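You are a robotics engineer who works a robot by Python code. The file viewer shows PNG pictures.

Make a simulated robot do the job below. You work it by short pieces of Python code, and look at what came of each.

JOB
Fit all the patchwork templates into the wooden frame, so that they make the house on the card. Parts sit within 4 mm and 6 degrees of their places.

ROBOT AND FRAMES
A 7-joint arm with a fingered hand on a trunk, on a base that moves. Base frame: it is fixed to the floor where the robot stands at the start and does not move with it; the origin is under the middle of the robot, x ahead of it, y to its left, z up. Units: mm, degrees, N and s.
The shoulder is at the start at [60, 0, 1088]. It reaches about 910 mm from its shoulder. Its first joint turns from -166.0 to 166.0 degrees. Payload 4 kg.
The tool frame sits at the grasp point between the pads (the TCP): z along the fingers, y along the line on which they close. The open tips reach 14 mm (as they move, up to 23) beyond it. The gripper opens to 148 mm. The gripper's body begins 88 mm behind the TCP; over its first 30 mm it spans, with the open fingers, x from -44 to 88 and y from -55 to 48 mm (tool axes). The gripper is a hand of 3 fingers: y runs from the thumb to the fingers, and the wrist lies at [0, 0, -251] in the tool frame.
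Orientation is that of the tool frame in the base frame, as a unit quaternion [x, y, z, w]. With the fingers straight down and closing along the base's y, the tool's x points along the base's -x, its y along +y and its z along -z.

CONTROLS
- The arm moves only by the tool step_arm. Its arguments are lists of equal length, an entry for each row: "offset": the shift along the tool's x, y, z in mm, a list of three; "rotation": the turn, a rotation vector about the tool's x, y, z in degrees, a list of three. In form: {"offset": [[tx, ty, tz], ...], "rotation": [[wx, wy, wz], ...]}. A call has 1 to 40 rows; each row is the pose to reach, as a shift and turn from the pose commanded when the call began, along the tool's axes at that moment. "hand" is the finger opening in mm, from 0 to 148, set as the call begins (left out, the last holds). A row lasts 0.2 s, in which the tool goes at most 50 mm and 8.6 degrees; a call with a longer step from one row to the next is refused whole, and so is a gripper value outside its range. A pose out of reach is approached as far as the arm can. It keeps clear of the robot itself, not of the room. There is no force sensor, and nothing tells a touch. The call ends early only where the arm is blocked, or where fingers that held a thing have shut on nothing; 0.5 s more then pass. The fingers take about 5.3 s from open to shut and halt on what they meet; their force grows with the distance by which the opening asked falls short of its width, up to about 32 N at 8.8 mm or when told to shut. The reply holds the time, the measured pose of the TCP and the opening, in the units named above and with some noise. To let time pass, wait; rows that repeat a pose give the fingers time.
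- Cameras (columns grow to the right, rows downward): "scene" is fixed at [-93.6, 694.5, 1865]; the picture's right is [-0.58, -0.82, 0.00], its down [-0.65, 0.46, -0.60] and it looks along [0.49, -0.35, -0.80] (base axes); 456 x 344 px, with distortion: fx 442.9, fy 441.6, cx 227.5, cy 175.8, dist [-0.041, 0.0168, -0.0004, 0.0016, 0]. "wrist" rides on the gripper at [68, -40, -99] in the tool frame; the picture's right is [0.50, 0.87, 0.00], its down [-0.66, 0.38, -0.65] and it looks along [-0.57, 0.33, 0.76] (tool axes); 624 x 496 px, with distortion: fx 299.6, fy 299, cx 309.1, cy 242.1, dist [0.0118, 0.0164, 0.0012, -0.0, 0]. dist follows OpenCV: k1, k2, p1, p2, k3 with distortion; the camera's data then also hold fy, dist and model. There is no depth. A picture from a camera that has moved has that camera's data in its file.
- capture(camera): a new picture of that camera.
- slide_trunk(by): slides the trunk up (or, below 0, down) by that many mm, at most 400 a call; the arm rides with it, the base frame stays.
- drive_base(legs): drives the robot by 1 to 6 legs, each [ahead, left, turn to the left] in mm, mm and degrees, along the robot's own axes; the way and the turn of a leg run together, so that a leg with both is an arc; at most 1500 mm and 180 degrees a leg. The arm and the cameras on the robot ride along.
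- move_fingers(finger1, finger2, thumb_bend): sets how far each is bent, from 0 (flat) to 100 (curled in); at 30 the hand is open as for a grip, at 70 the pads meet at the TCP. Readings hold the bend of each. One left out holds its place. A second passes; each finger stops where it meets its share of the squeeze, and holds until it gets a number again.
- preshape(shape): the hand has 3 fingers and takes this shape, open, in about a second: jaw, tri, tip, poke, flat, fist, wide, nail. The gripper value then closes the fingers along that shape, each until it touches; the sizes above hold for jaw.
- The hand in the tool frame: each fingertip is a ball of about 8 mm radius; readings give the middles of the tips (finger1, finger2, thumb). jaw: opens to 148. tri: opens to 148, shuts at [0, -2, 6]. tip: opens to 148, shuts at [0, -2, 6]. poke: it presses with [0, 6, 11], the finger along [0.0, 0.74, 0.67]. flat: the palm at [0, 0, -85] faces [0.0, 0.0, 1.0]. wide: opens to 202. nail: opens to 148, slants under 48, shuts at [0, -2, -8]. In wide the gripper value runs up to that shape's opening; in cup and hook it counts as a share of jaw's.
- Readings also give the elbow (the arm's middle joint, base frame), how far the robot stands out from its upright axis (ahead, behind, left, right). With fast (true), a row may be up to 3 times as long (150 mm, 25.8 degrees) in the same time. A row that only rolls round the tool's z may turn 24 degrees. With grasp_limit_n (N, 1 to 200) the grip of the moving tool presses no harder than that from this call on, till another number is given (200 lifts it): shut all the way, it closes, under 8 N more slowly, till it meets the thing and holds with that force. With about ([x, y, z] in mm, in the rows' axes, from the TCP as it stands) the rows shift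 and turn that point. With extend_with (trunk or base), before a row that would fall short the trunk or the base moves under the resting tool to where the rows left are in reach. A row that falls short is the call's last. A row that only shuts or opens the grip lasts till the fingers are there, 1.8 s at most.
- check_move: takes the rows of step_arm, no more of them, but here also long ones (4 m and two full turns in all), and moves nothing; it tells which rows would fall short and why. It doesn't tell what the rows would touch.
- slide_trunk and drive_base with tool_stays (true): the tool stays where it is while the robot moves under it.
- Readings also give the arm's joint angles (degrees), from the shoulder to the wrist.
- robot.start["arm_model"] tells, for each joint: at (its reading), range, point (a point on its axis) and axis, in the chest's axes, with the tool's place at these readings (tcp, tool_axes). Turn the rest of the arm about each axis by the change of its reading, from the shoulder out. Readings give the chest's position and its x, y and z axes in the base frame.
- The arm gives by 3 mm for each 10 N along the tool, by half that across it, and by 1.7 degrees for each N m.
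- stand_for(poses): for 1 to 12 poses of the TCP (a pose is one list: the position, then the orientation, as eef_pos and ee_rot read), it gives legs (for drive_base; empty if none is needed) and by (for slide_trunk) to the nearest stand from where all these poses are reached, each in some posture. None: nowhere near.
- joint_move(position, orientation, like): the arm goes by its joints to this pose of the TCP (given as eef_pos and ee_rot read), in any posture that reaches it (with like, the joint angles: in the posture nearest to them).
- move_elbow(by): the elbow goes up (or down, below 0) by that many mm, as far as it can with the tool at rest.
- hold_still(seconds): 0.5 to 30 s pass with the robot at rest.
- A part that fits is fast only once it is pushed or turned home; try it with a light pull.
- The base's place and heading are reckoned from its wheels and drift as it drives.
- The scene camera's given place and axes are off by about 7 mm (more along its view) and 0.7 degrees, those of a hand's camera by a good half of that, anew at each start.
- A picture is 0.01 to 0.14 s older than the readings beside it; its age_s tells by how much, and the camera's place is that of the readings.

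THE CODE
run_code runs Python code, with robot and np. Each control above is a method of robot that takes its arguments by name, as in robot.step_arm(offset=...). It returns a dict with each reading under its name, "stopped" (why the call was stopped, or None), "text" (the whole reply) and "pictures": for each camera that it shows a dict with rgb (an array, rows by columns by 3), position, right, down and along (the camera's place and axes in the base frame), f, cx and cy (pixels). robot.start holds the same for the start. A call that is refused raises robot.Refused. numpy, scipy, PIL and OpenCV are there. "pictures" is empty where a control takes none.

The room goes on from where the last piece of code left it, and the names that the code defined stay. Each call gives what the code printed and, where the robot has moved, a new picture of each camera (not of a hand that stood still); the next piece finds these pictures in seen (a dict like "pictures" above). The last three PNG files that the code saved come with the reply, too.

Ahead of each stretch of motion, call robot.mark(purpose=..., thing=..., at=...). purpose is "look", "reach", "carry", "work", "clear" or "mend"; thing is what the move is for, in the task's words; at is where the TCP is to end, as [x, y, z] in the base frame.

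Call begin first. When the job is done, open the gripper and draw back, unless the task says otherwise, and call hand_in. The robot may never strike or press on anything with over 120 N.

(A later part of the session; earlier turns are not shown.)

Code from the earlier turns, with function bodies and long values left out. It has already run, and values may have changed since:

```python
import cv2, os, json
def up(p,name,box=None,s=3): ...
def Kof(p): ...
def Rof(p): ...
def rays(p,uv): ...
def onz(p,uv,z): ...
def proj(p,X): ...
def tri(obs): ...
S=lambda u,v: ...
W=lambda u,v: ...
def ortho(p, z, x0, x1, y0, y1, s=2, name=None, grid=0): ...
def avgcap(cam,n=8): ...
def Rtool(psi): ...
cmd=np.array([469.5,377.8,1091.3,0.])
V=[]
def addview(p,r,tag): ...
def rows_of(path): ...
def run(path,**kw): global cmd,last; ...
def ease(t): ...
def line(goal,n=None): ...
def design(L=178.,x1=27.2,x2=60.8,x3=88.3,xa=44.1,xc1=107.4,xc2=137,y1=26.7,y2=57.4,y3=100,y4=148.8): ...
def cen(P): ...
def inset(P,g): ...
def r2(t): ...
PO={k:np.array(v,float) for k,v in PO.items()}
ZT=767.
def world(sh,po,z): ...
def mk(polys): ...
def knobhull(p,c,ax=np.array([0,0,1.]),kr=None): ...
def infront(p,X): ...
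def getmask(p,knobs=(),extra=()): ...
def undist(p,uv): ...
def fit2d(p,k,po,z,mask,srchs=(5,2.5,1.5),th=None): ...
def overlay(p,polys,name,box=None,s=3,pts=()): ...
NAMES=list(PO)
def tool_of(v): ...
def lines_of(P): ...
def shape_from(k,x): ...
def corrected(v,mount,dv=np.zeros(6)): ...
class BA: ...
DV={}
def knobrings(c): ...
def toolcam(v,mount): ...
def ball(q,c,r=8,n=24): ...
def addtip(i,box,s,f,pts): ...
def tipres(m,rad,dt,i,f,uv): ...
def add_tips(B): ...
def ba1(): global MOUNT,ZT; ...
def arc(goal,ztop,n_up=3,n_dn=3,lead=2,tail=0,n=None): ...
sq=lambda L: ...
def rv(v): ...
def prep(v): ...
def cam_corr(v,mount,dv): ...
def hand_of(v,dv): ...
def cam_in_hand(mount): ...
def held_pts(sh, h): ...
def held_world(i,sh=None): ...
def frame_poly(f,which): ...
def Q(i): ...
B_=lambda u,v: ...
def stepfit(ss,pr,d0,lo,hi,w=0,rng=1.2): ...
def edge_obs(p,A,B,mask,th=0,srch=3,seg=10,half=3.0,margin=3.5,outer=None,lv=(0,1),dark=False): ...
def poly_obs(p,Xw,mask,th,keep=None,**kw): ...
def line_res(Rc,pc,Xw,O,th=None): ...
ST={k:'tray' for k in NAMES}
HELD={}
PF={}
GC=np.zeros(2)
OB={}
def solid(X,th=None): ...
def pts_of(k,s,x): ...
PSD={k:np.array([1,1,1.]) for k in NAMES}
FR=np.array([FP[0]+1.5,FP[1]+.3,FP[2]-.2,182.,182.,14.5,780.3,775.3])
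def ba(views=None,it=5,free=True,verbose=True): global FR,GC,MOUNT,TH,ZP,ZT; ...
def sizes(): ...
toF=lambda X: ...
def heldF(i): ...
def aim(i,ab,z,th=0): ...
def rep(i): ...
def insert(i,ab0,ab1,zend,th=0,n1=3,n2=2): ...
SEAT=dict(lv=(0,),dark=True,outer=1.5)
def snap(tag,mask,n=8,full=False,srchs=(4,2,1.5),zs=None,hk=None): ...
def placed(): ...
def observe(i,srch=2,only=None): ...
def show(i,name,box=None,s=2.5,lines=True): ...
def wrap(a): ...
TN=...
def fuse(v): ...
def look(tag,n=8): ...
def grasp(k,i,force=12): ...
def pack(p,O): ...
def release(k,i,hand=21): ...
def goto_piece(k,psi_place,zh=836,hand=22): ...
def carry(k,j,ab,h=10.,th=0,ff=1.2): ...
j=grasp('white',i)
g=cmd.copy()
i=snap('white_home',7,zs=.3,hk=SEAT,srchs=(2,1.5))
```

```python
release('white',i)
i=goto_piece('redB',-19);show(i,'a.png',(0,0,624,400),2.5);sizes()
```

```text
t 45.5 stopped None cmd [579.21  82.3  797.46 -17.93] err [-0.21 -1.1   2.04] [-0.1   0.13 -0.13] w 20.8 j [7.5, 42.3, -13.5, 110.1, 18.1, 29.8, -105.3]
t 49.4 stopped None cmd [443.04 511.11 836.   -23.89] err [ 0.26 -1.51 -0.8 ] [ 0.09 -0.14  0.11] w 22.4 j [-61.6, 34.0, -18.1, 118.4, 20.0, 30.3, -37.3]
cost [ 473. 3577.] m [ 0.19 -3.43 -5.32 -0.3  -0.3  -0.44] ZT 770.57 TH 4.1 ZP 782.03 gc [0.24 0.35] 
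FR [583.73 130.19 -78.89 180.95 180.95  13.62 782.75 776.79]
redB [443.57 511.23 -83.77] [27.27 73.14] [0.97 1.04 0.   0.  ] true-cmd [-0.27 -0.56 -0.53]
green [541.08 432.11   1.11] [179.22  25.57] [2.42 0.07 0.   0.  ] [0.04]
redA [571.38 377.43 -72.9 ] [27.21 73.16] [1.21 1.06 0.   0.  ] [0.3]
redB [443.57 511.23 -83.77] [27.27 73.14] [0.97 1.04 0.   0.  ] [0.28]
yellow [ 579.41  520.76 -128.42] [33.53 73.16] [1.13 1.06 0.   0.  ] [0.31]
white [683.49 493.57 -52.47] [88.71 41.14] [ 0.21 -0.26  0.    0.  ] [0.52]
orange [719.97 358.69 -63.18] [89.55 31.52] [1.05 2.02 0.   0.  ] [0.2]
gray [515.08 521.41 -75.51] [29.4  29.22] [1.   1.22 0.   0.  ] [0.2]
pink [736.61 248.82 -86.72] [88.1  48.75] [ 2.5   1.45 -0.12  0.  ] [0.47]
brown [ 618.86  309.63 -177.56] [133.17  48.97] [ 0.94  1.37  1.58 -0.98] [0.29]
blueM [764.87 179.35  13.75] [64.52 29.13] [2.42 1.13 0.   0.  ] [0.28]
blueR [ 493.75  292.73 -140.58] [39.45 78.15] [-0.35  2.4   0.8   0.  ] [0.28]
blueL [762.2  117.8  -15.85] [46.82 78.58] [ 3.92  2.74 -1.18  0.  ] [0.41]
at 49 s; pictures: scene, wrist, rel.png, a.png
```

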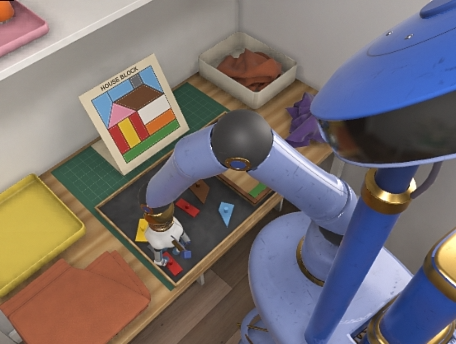

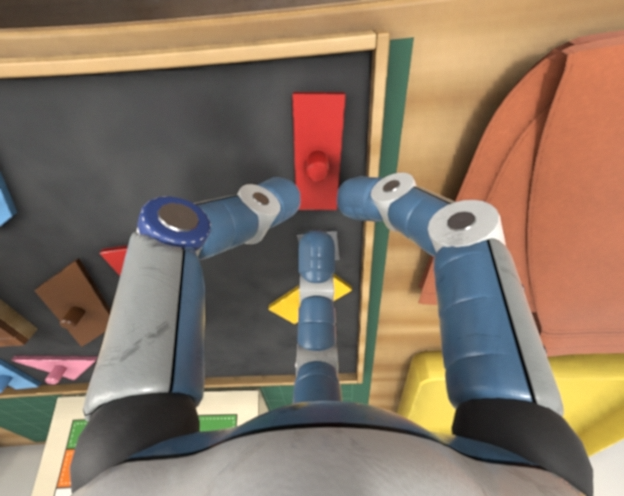

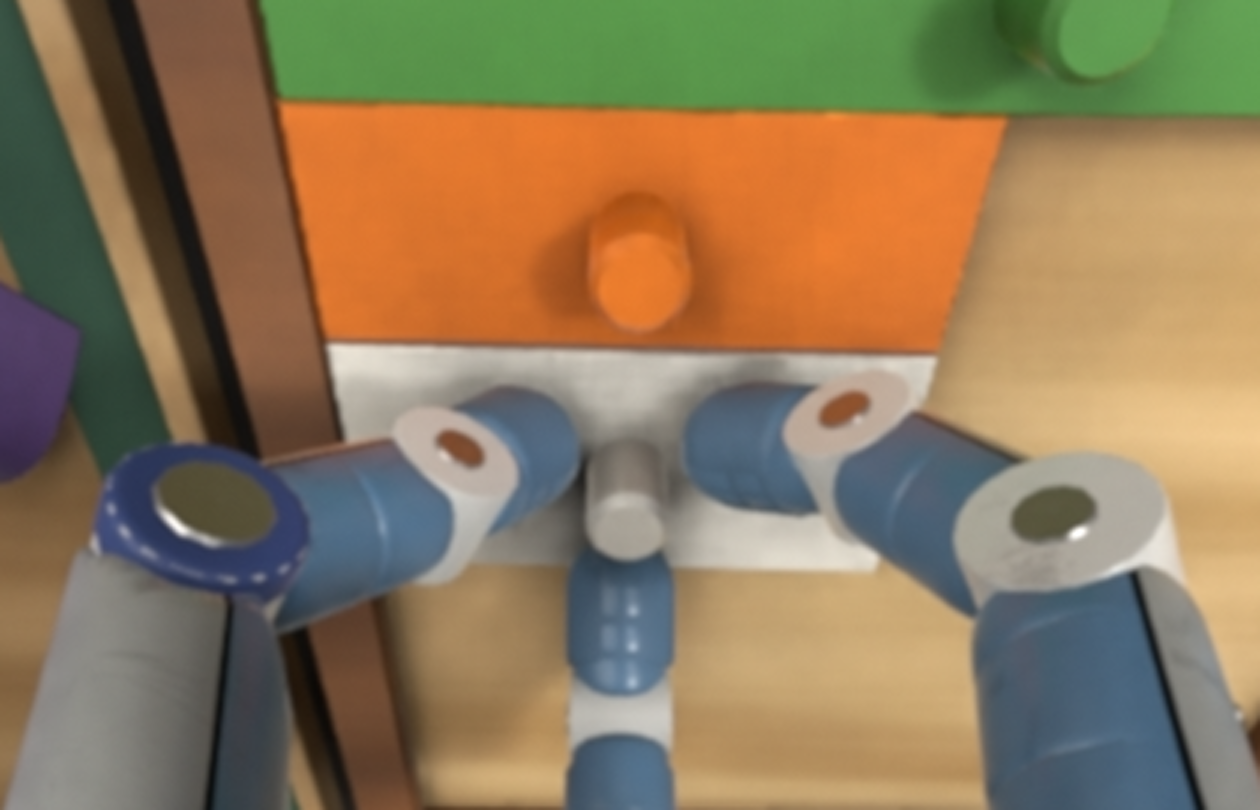

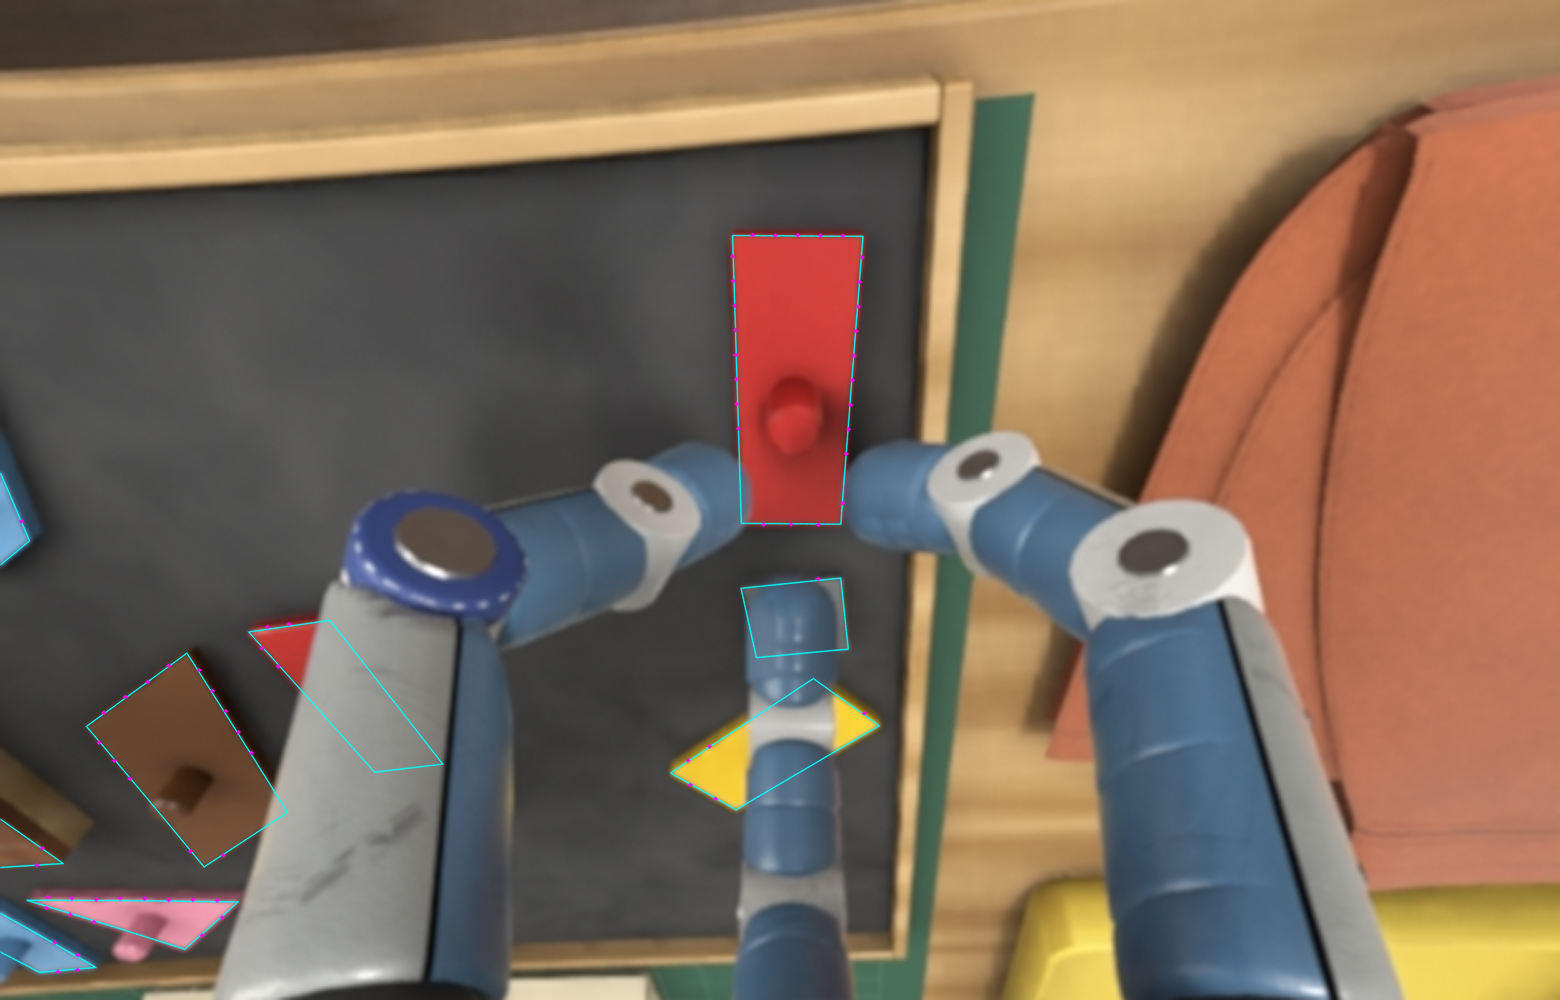

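```python
def grasp(k,i,force=12):
    off=hand_of(V[i],DV[i])[1]-V[i]['cmd'][:3]
    xy=PO[k][:2]-r2(cmd[3])@GC-.7*off[:2]
    run(line([xy[0],xy[1],ZT+17.4-.8*off[2],cmd[3]],5))
    run([cmd.copy()],hand=0,grasp_limit_n=force)
    ST[k]='held';j=snap(k+'_grip',7);print('grip',HELD[j][1],'shift',held_world(j,np.zeros((1,2)))[0,:2]-PO[k][:2],'true-cmd',hand_of(V[j],DV[j])[1]-cmd[:3]);return j
j=grasp('redB',i)
if 4<last['width']<11:
    i=carry('redB',j,[-14.6,-26.5],ff=.2);placed();show(i,'a.png',(60,0,560,370),3)
```

```text
t 50.9 stopped None cmd [443.41 511.41 788.43 -23.89] err [ 0.09 -0.21 -0.43] [ 0.2  -0.16  0.11] w 22.4 j [-57.9, 40.7, -13.7, 117.7, 22.5, 23.9, -39.7]
t 52.2 stopped None cmd [443.41 511.41 788.43 -23.89] err [ 0.29  0.19 -0.53] [ 0.2  -0.16  0.24] w 11.0 j [-57.9, 40.8, -13.7, 117.6, 22.5, 23.9, -39.6]
grip [  0.63   0.66 -16.61  -0.06   0.14 -60.11] shift [1.62 0.1 ] true-cmd [ 0.94 -0.45 -1.13]
at 52 s; pictures: scene, wrist
```

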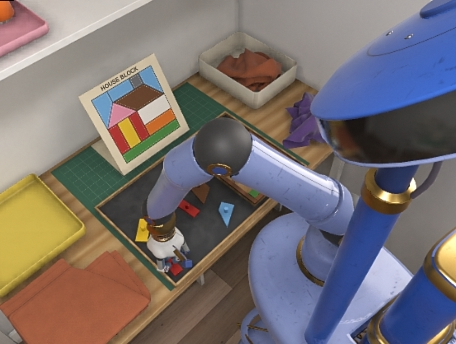

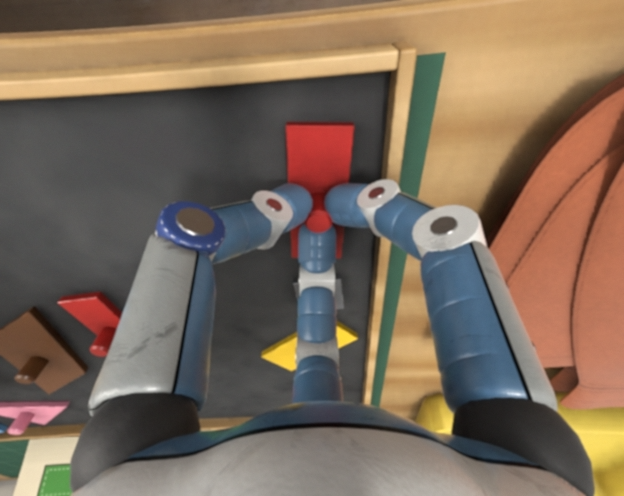

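```python
print(last['fingertips'])
i=carry('redB',j,[-14.6,-26.5],ff=.2);placed();show(i,'a.png',(60,0,560,370),3)
```

```text
[[11.1, 6.2, 4.8], [-9.5, 4.8, 5.0], [0.6, -12.6, 5.3]]
t 56.4 stopped None cmd [554.57 139.15 809.38 -18.97] err [ 0.23 -0.45  0.72] [-0.24 -0.08 -0.14] w 10.4 j [0.3, 37.1, -13.7, 119.0, 18.9, 25.8, -99.2]
cost [ 518. 3952.] m [ 0.17 -3.39 -5.29 -0.29 -0.31 -0.44] ZT 770.5 TH 4.09 ZP 782.25 gc [0.37 0.45] 
FR [583.77 130.19 -78.89 180.99 181.    13.63 782.69 776.74]
redB h [  0.64   0.71 -16.84   0.58  -1.37 -59.23] pose [-13.64 -25.65   0.47] 792.7179533029116 corners [[-26.95, -62.24, 9.04], [0.29, -62.02, 9.2], [-0.32, 10.95, 11.01], [-27.56, 10.72, 10.85]] true-cmd [ 0.29 -0.96  0.17] dv [ 0.09  0.19 -0.22  0.05 -0.06 -0.  ]
green [  0.28 -77.59] -0.05 [[-89.44, -90.3], [89.98, -90.45], [90.0, -64.87], [-89.42, -64.73]]
white [ 46.2  -11.66] 0.02 [[1.79, -32.28], [90.61, -32.25], [90.6, 8.95], [1.78, 8.93]]
orange [ 45.77 -49.2 ] -0.0 [[1.01, -64.94], [90.52, -64.94], [90.52, -33.45], [1.01, -33.45]]
at 56 s; pictures: scene, wrist, a.png
```

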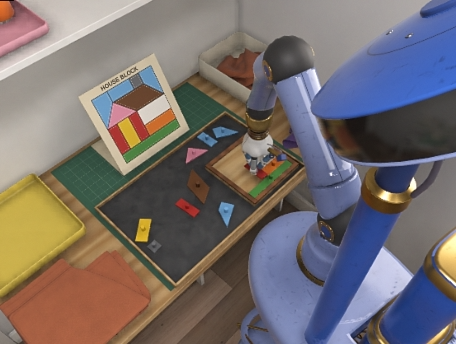

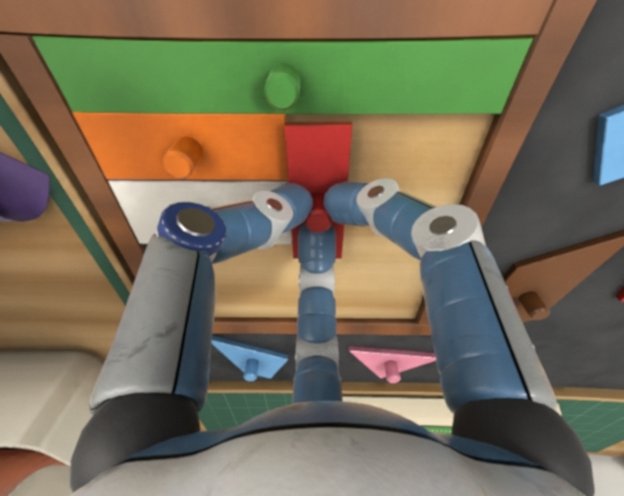

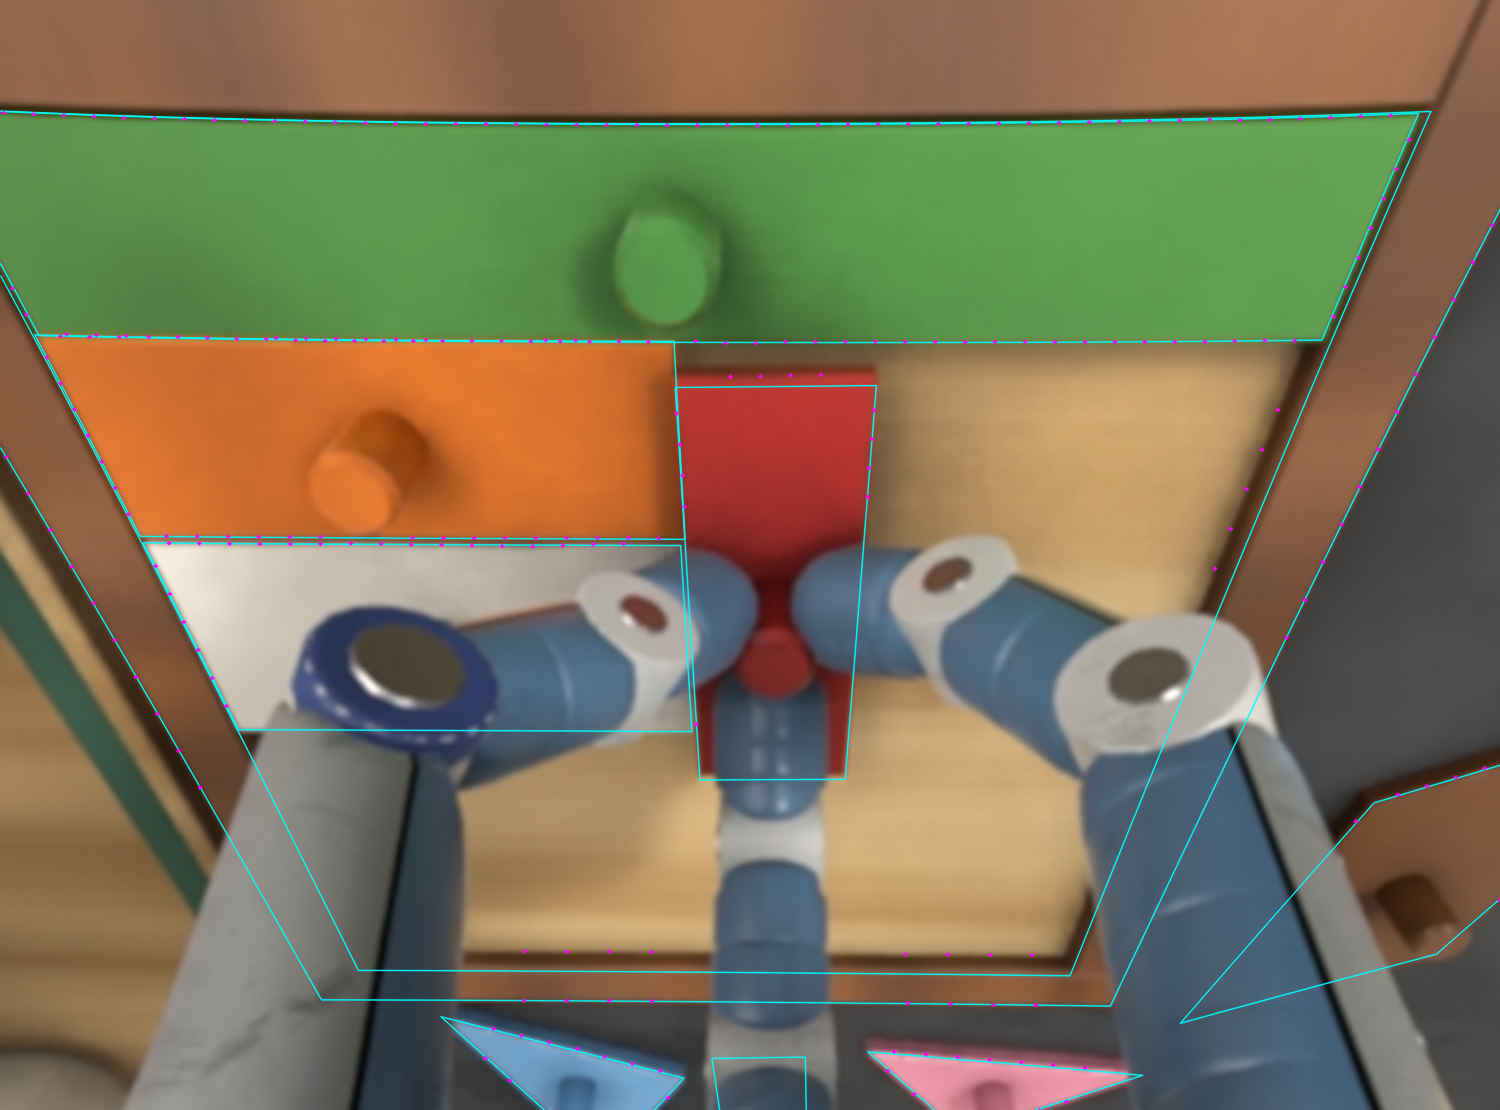

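```python
def edge_obs(p,A,B,mask,th=0,srch=3,seg=10,half=3.0,margin=3.5,outer=None,lv=(0,1),dark=False):
    im=p['rgb'];outer=outer or half
    Lw=np.linalg.norm(B-A);e=(B-A)/Lw;nw=np.array([e[1],-e[0],0])
    ts=np.linspace(0,1,100);X=A+(B-A)*ts[:,None];ok=infront(p,X)
    if ok.sum()<5: return []
    ts=ts[ok];uv=proj(p,X[ok]);s=np.r_[0,np.cumsum(np.linalg.norm(np.diff(uv,axis=0),axis=1))]
    if s[-1]<2*margin+3: return []
    im=im.astype(np.float32)
    n=max(1,int(round((s[-1]-2*margin)/seg)));b=np.linspace(margin,s[-1]-margin,n+1);out=[]
    for i in range(n):
        tt=np.interp(np.linspace(b[i],b[i+1],11),s,ts);X=A+(B-A)*tt[:,None];qq=proj(p,np.r_[X,[X[5]+nw*.5,X[5]-[0,0,th]]]);q=qq[:11]
        tg=q[-1]-q[0];tg/=np.linalg.norm(tg);nn=np.array([tg[1],-tg[0]])
        if (qq[11]-q[5])@nn<0: nn=-nn
        w=max(0,(qq[12]-q[5])@nn)
        ss=np.arange(-srch-half,srch+half+w+.01,.5)
        G=q[:,None,:]+ss[None,:,None]*nn
        if G[...,0].min()<1 or G[...,1].min()<1 or G[...,0].max()>622 or G[...,1].max()>494: continue
        mm=mask[G[...,1].round().astype(int),G[...,0].round().astype(int)].any(0)
        free=lambda a,b: not mm[(ss>=a)&(ss<=b)].any()
        pr=cv2.remap(im,G[...,0].astype(np.float32),G[...,1].astype(np.float32),cv2.INTER_CUBIC).mean(0)
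        gr=np.gradient(pr,axis=0);g=np.linalg.norm(gr,axis=1);gd=-(gr@pr[1])
        pk=lambda g,a,b: ss[np.argmax(np.where((ss>=a)&(ss<=b),g,-1e9))]
        res=[]
        if 1 in lv and w>1.5:
            if free(-2,w+2):
                g2=np.sqrt(g)+np.sqrt(np.interp(ss+w,ss,g));res.append((0,.7,stepfit(ss,pr,pk(g2,-srch,srch),half,half,w,1.5)))
        elif w>3.5:
            if free(-2,2): res.append((0,.4,stepfit(ss,pr,pk(gd,-srch,min(srch,w/2)),half,min(w/2+.3,half,outer))))
        elif free(-2,w+2):
            if dark: res.append((0,1 if w<.3 else .6,stepfit(ss,pr,pk(gd,-srch,srch),half,outer)))
            else: res.append((0,1 if w<.3 else .4,stepfit(ss,pr,pk(gd if w>1 and 1 not in lv else g,-srch,srch),half,outer,w,1.5)))
        for l,wt,f in res:
            if f is None: continue
            d,con,rms,ci,co=f
            if con>18 and rms<.09*con+1: out.append(dict(t=tt[5],uv=q[5]+d*nn,w=w,d=d-l*w,l=l,wt=wt*min(1,con/60),cin=ci,cout=co))
    return out
TH=4.2
for n_ in HELD:
    if n_>7 and 'hk' not in V[n_]:
        for s in(3,1.5): observe(n_,s,only=[HELD[n_][0]]);ba([n_],free=False)
ba();rep(i);print(HELD[j]);show(i,'a.png',(220,90,420,290),6)
```

```text
cost [ 501. 3888.] m [ 0.17 -3.42 -5.33 -0.29 -0.31 -0.43] ZT 770.57 TH 4.27 ZP 782.41 gc [0.13 0.31] 
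FR [583.72 130.18 -78.9  180.95 180.95  13.63 782.75 776.8 ]
redB h [ -0.19   0.2  -17.55   0.51  -1.14 -59.24] pose [-13.63 -26.61   0.47] 791.9908611196039 corners [[-27.02, -63.41, 8.42], [0.37, -63.19, 8.55], [-0.24, 10.19, 10.06], [-27.62, 9.97, 9.93]] true-cmd [ 0.29 -0.96  0.16] dv [ 0.09  0.19 -0.23  0.05 -0.05 -0.  ]
('redB', array([ -0.25,   0.21, -17.31,   0.01,   0.11, -60.  ]))
at 56 s; pictures: a.png
```

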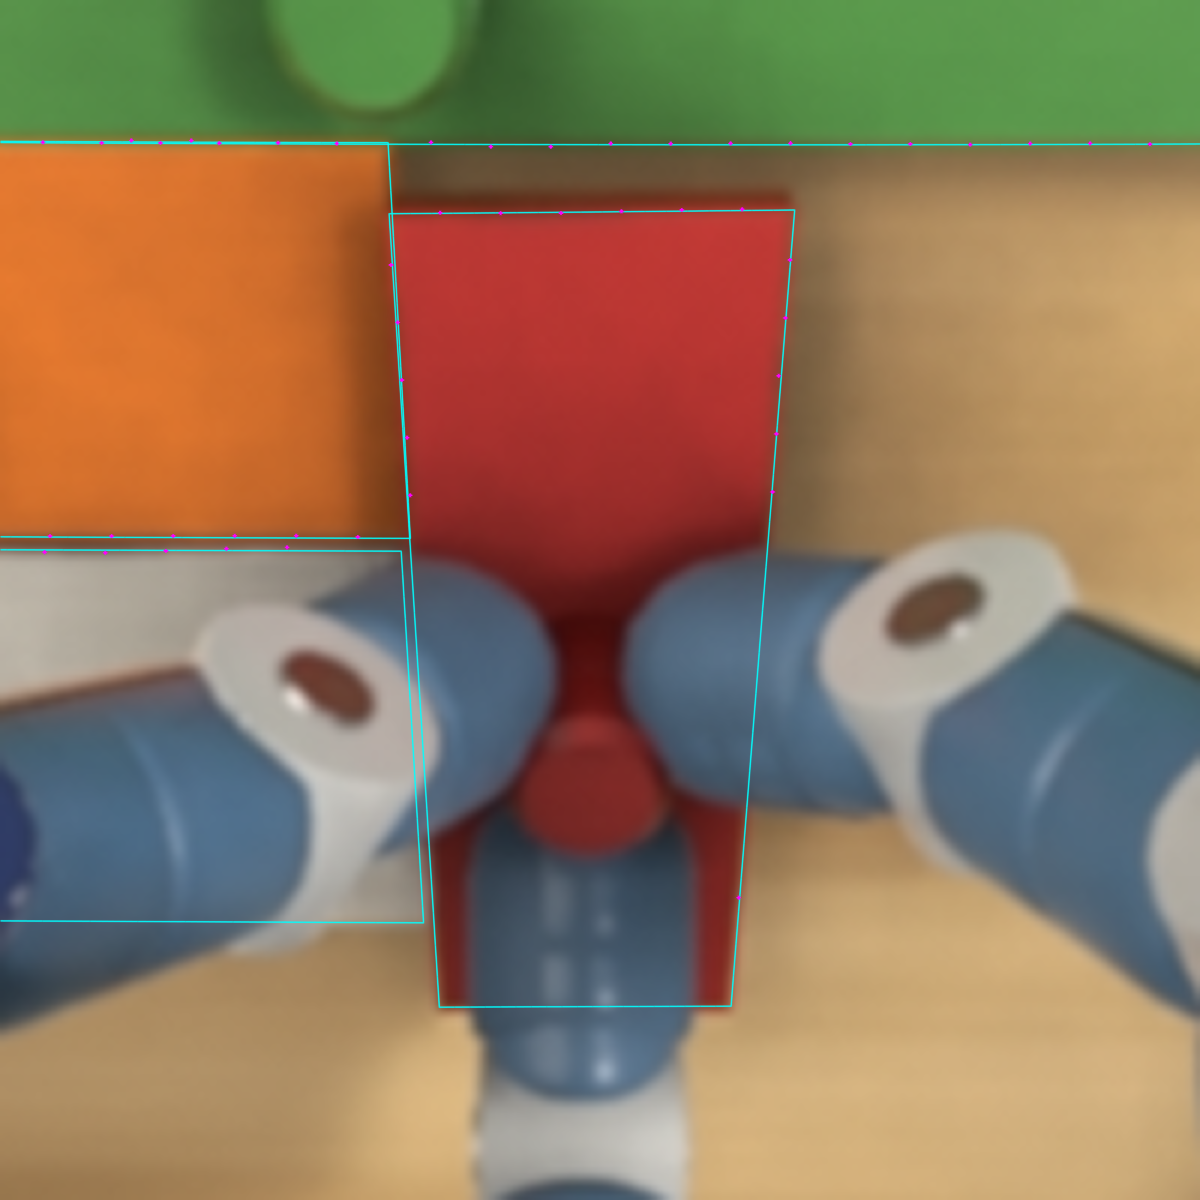

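```python
def seat(k,i,ab0,ab1,th=0,dz=-.7,box=(130,30,500,300)):
    off=hand_of(V[i],DV[i])[1][2]-V[i]['cmd'][2]
    insert(i,ab0,ab1,FR[6]+dz+.7*off,th)
    i=snap(k+'_in',7,zs=.2,hk=SEAT,srchs=(2,1.5));rep(i);up(V[i],'b.png',box,4);return i
i=seat('redB',i,[-14.0,-26.8],[-13.2,-27.6])
```

```text
t 57.7 stopped None cmd [553.68 138.55 799.55 -19.44] err [ 0.42 -1.35  0.25] [-0.25 -0.07  0.33] w 10.4 j [1.1, 38.4, -12.8, 119.1, 19.3, 24.3, -99.7]
redB h [  0.1    0.36 -17.66   1.1   -2.04 -59.42] pose [-13.75 -27.26   0.31] 782.1292356941055 corners [[-27.24, -64.0, -2.16], [0.14, -63.85, -2.04], [-0.26, 9.48, 0.91], [-27.65, 9.34, 0.8]] true-cmd [-0.04 -0.46  0.23] dv [-0.35  0.46 -0.08 -0.02  0.09  0.05]
at 58 s; pictures: scene, wrist, b.png
```

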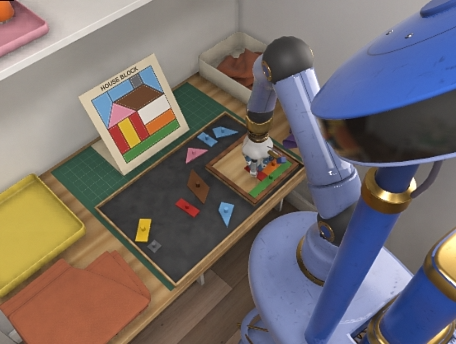

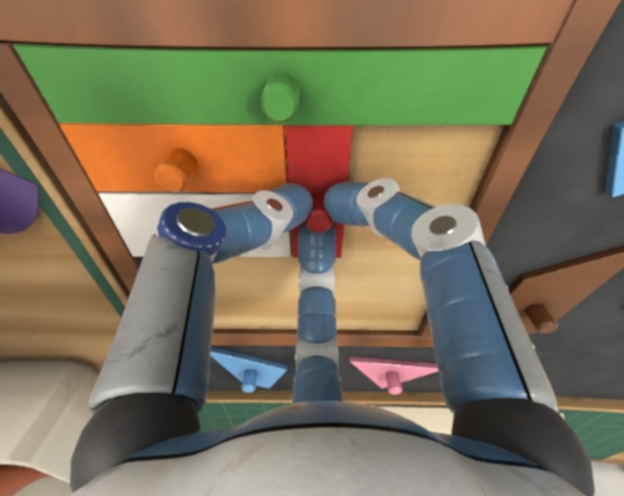

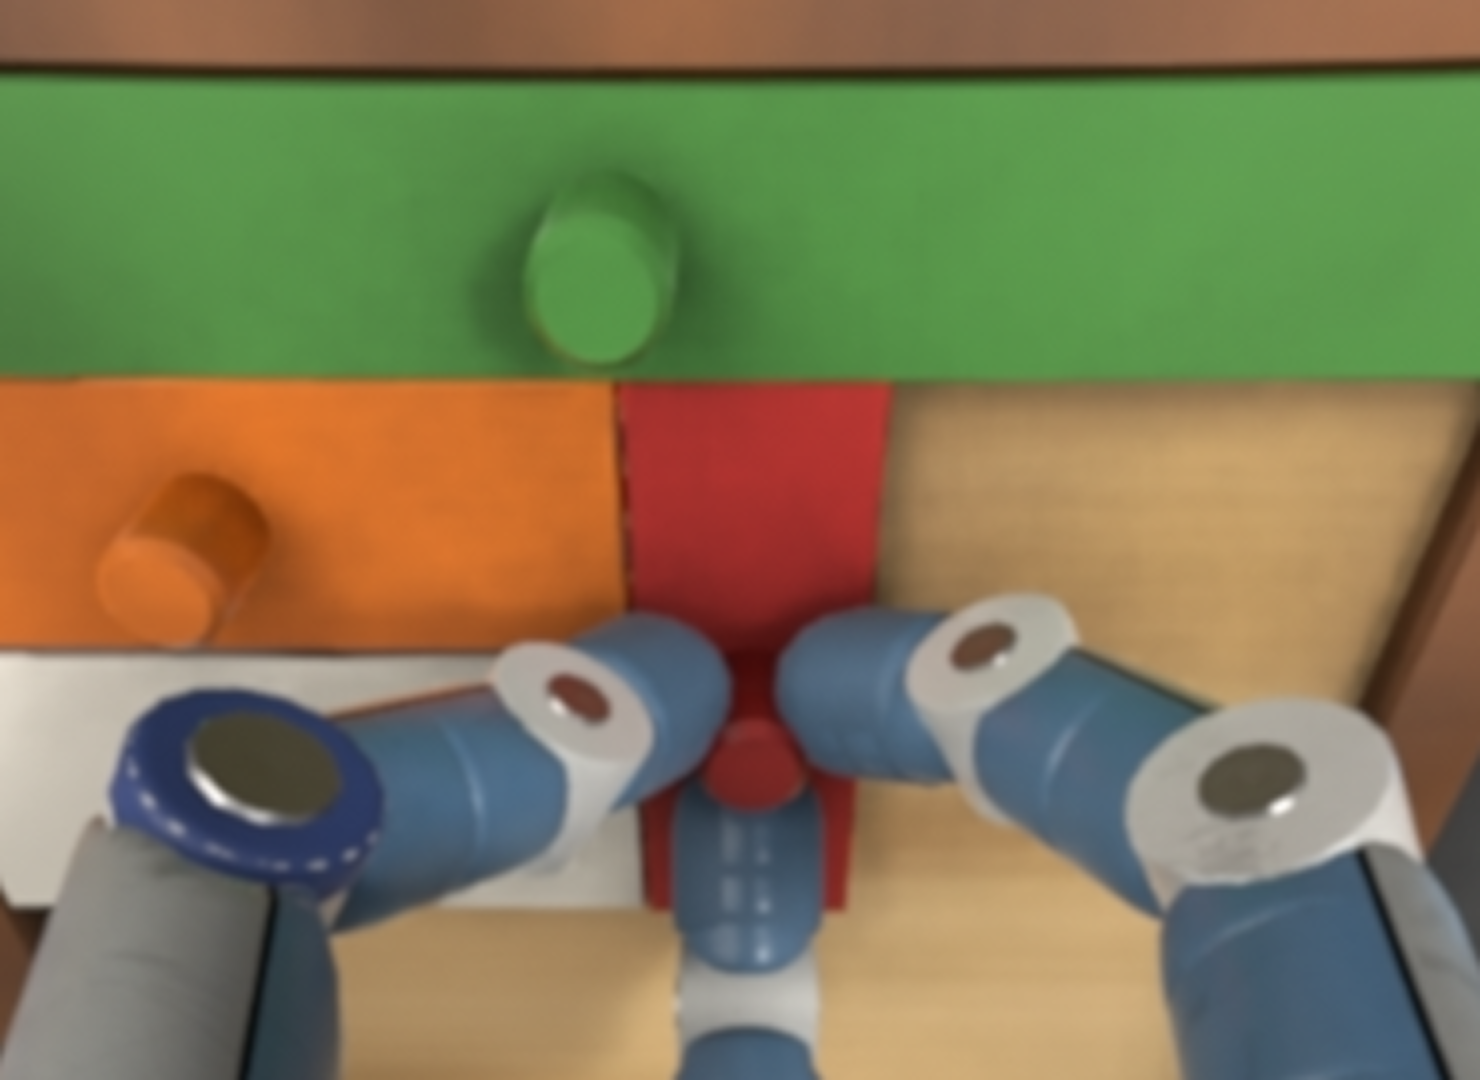

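```python
release('redB',i)
i=goto_piece('yellow',-19);show(i,'a.png',(0,0,624,400),2.5)
```

```text
t 59.0 stopped None cmd [553.68 138.55 799.55 -19.44] err [ 0.32 -1.45  0.35] [-0.25 -0.07  0.33] w 21.8 j [1.1, 38.4, -12.8, 119.1, 19.3, 24.3, -99.7]
t 62.6 stopped None cmd [579.14 520.88 836.   -68.57] err [-1.74  0.52 -0.9 ] [-0.35  0.1  -0.08] w 21.5 j [-55.8, 49.0, -28.4, 91.9, 29.2, 46.9, -6.1]
cost [ 576. 4287.] m [ 0.2  -3.46 -5.36 -0.29 -0.3  -0.42] ZT 770.63 TH 4.3 ZP 782.5 gc [0.07 0.3 ] 
FR [583.77 130.2  -78.9  181.01 181.01  13.66 782.67 776.75]
yellow [ 579.44  520.84 -128.46] [33.36 73.21] [0.96 1.11 0.   0.  ] true-cmd [-1.23  0.7  -0.85]
at 63 s; pictures: scene, wrist, rel.png, a.png
```

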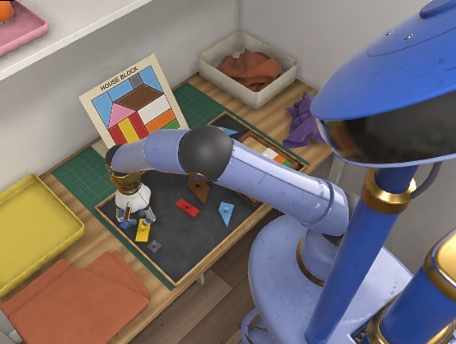

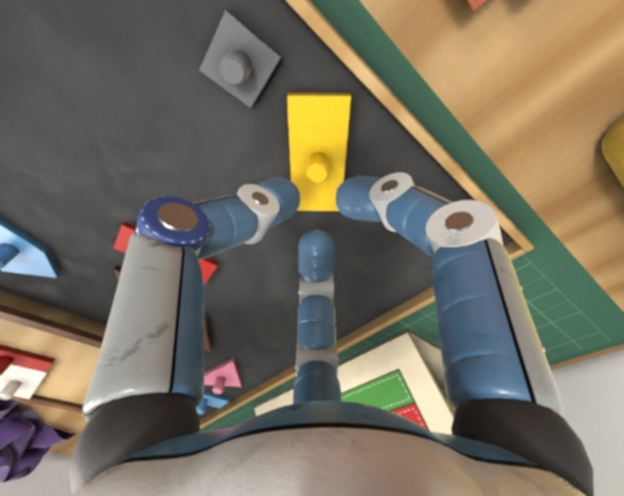

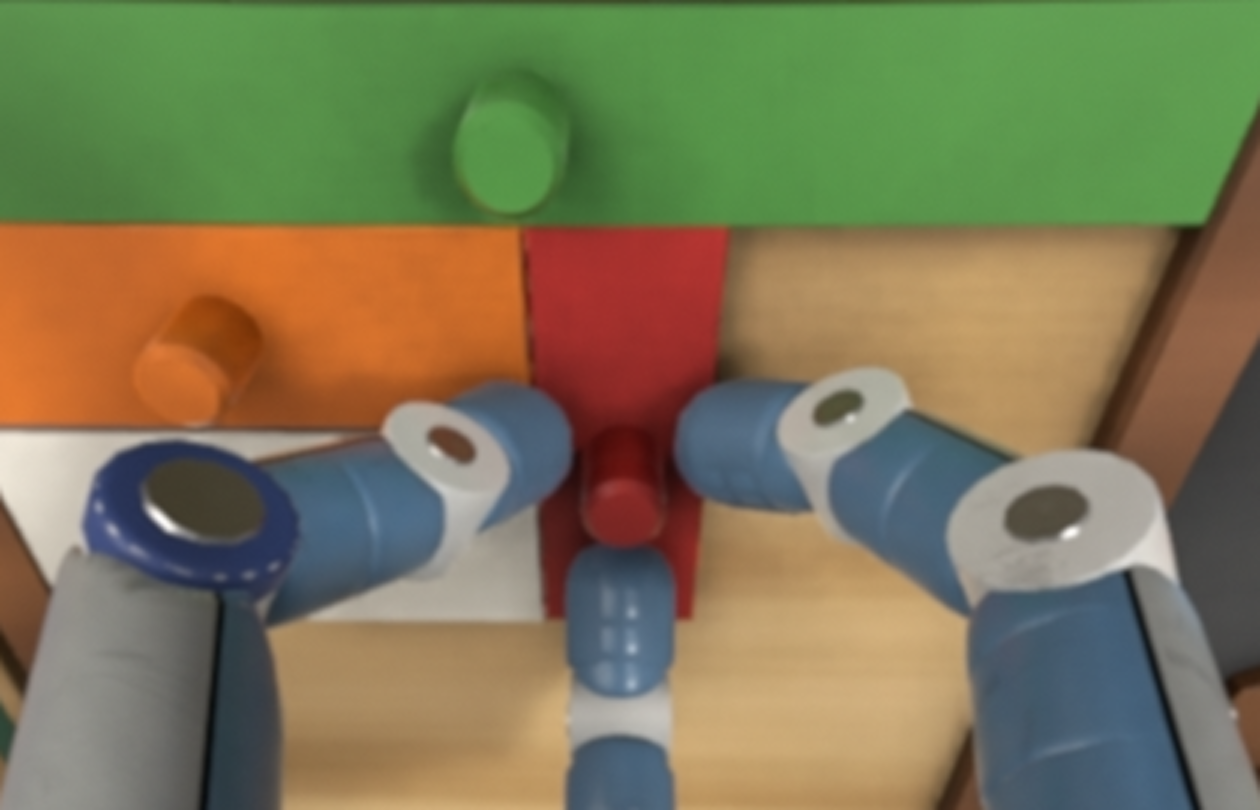

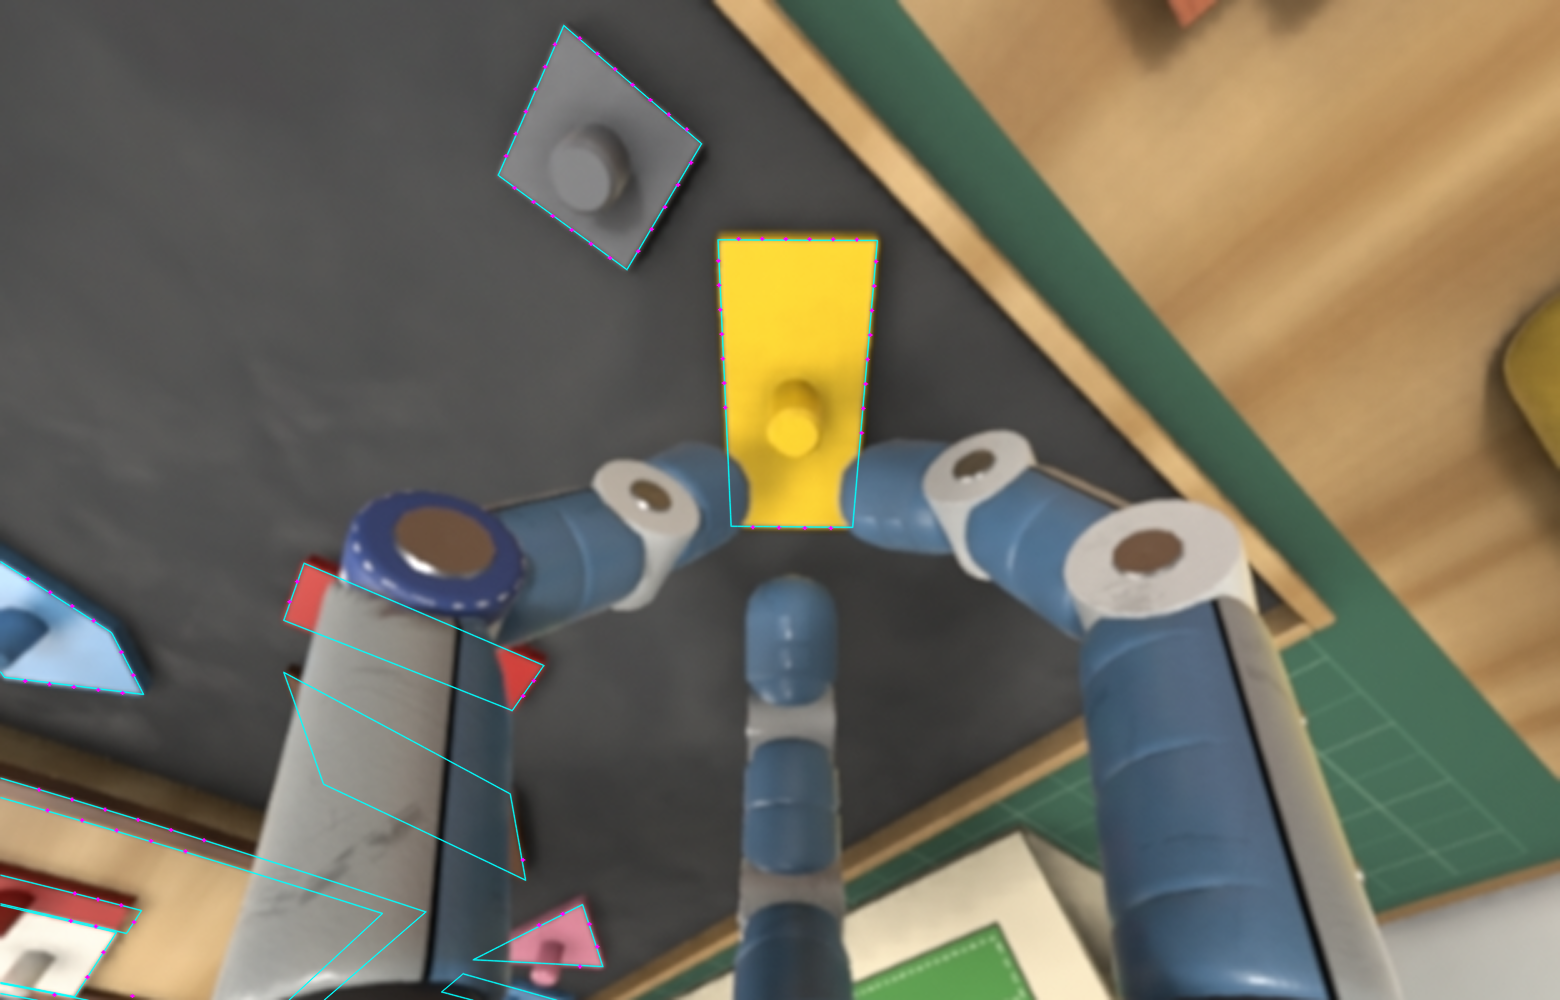

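```python
j=grasp('yellow',i)
if 4<last['width']<12.5:
    i=carry('yellow',j,[-45.6,-26.6],ff=.2);placed();show(i,'a.png',(60,0,560,370),3)
```

```text
t 64.0 stopped None cmd [580.   520.3  788.71 -68.57] err [-1.4  -0.9  -0.61] [-0.28  0.19  0.07] w 21.5 j [-53.6, 54.0, -25.4, 91.4, 31.0, 42.0, -7.6]
t 65.5 stopped None cmd [580.   520.3  788.71 -68.57] err [-1.4  -0.8  -0.81] [-0.28  0.19  0.07] w 9.2 j [-53.6, 54.0, -25.4, 91.4, 31.0, 41.9, -7.6]
grip [ -0.34   0.01 -16.91   0.25   0.23 -59.87] shift [-0.74 -0.86] true-cmd [-1.15 -0.62 -1.06]
t 69.6 stopped None cmd [548.72 169.56 809.58 -19.23] err [-0.52 -0.16 -0.38] [-0.23  0.04 -0.23] w 8.7 j [-4.0, 36.0, -13.5, 121.2, 18.5, 24.9, -94.4]
cost [ 640. 4726.] m [ 0.22 -3.49 -5.37 -0.3  -0.31 -0.42] ZT 770.64 TH 4.3 ZP 782.61 gc [0.02 0.2 ] 
FR [583.81 130.17 -78.92 180.95 180.94  13.72 782.63 776.77]
yellow h [ -0.27  -0.03 -17.49   0.17  -0.39 -59.67] pose [-44.58 -27.03  -0.21] 792.4957756641661 corners [[-61.52, -63.7, 9.68], [-27.91, -63.82, 9.86], [-27.64, 9.64, 10.06], [-61.24, 9.77, 9.88]] true-cmd [ 0.24 -0.82  0.41] dv [-0.32 -0.22  0.65 -0.1  -0.07 -0.  ]
green [  0.09 -77.82] 0.07 [[-89.48, -90.64], [89.7, -90.41], [89.67, -65.01], [-89.51, -65.24]]
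redB [-13.94 -25.04] 0.25 [[-27.41, -61.74], [-0.14, -61.62], [-0.46, 11.66], [-27.73, 11.54]]
white [ 45.6  -11.96] 0.32 [[1.37, -32.76], [90.06, -32.26], [89.83, 8.83], [1.14, 8.34]]
orange [ 45.64 -49.29] 0.18 [[1.02, -65.09], [90.36, -64.81], [90.26, -33.49], [0.92, -33.78]]
at 70 s; pictures: scene, wrist, a.png
```

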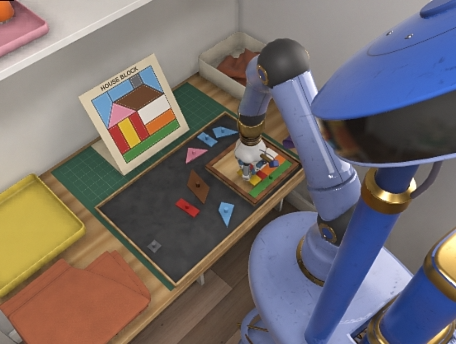

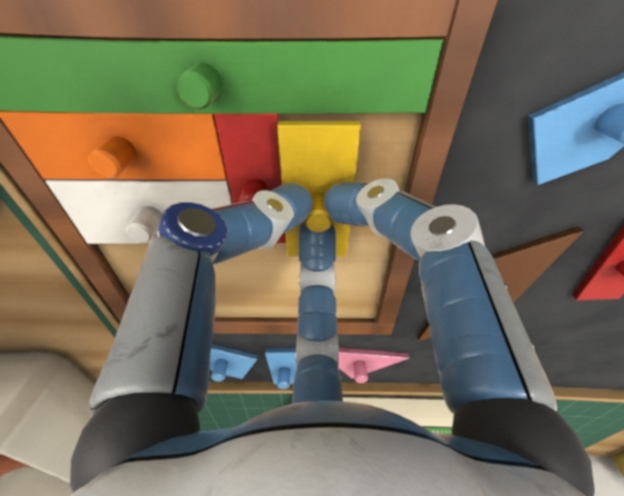

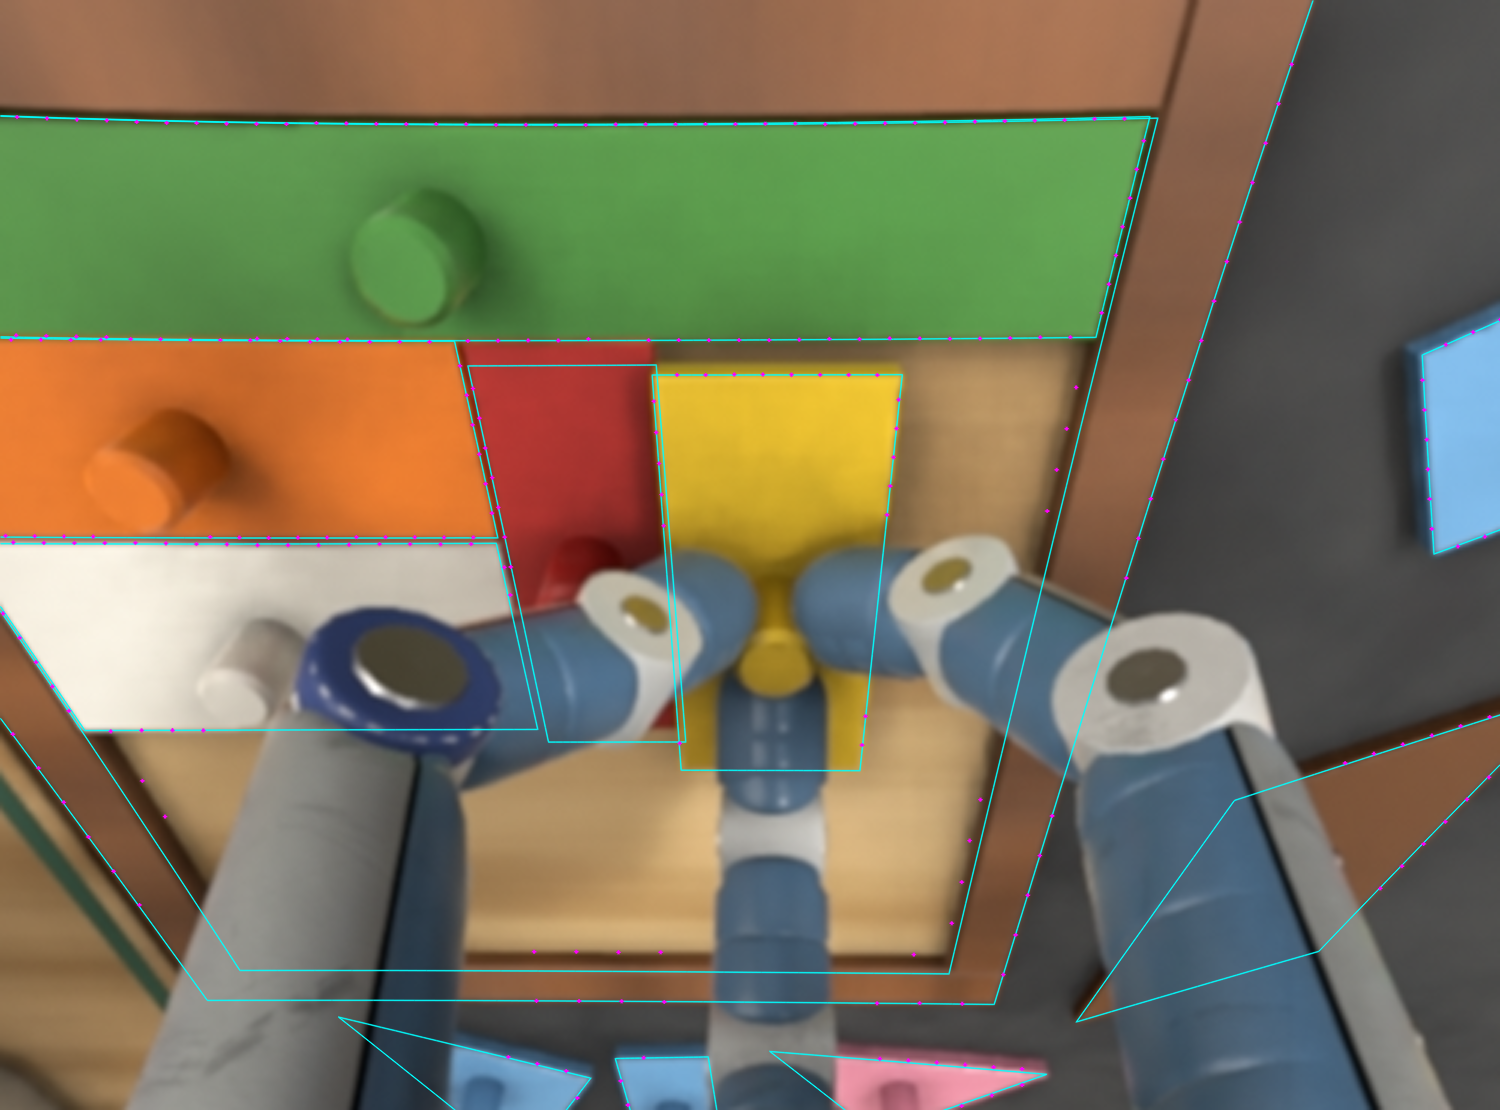

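```python
def setF(k,a,b,t=0): PF[ST[k]]=np.r_[FR[:2]+r2(FR[2])@[a,b],FR[2]+t];PSD[ST[k]]=[.5,.5,.5]
def dropfar():
    for (n_,k) in list(OB):
        if k in NAMES and isinstance(V[n_]['st'][k],tuple) and np.linalg.norm(V[n_]['position'][:2]-PF[V[n_]['st'][k]][:2])>230: del OB[n_,k]
_observe=observe
def observe(i,srch=2,only=None): _observe(i,srch,only);dropfar()
dropfar();setF('redB',-13.6,-28.1);observe(i,1.5);ba();placed();rep(i)
i=seat('yellow',i,[-45.0,-27.0],[-43.7,-27.7])
```

```text
cost [ 622. 4723.] m [ 0.23 -3.48 -5.38 -0.3  -0.31 -0.41] ZT 770.65 TH 4.3 ZP 782.57 gc [0.02 0.21] 
FR [583.79 130.17 -78.92 180.93 180.93  13.72 782.64 776.78]
green [  0.1  -77.77] 0.07 [[-89.49, -90.58], [89.72, -90.37], [89.69, -64.96], [-89.52, -65.18]]
redB [-13.77 -28.35] -0.06 [[-27.44, -64.98], [-0.17, -65.01], [-0.1, 8.28], [-27.37, 8.31]]
white [ 45.66 -11.77] 0.14 [[1.36, -32.44], [90.07, -32.22], [89.97, 8.9], [1.26, 8.68]]
orange [ 45.67 -49.22] 0.18 [[1.05, -65.02], [90.39, -64.74], [90.3, -33.43], [0.95, -33.7]]
yellow h [ -0.27  -0.02 -17.52   0.07  -0.34 -59.7 ] pose [-44.56 -26.99  -0.24] 792.4592631982521 corners [[-61.51, -63.66, 9.68], [-27.91, -63.79, 9.9], [-27.61, 9.67, 9.96], [-61.21, 9.81, 9.75]] true-cmd [ 0.28 -0.82  0.4 ] dv [-0.28 -0.22  0.64 -0.1  -0.06  0.01]
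t 70.9 stopped None cmd [548.19 168.58 799.34 -18.99] err [ 0.71  0.72 -0.04] [-0.32  0.17 -0.01] w 8.7 j [-3.1, 37.4, -12.5, 121.1, 18.8, 23.3, -95.2]
yellow h [ -0.23   0.07 -17.59   0.44  -1.02 -59.72] pose [-44.39 -27.38   0.24] 782.3303177197671 corners [[-61.04, -64.18, -0.96], [-27.43, -64.04, -0.72], [-27.75, 9.42, 0.35], [-61.35, 9.28, 0.11]] true-cmd [ 0.23 -0.17  0.59] dv [-0.63 -0.17 -0.11 -0.    0.02  0.  ]
at 71 s; pictures: scene, wrist, b.png
```

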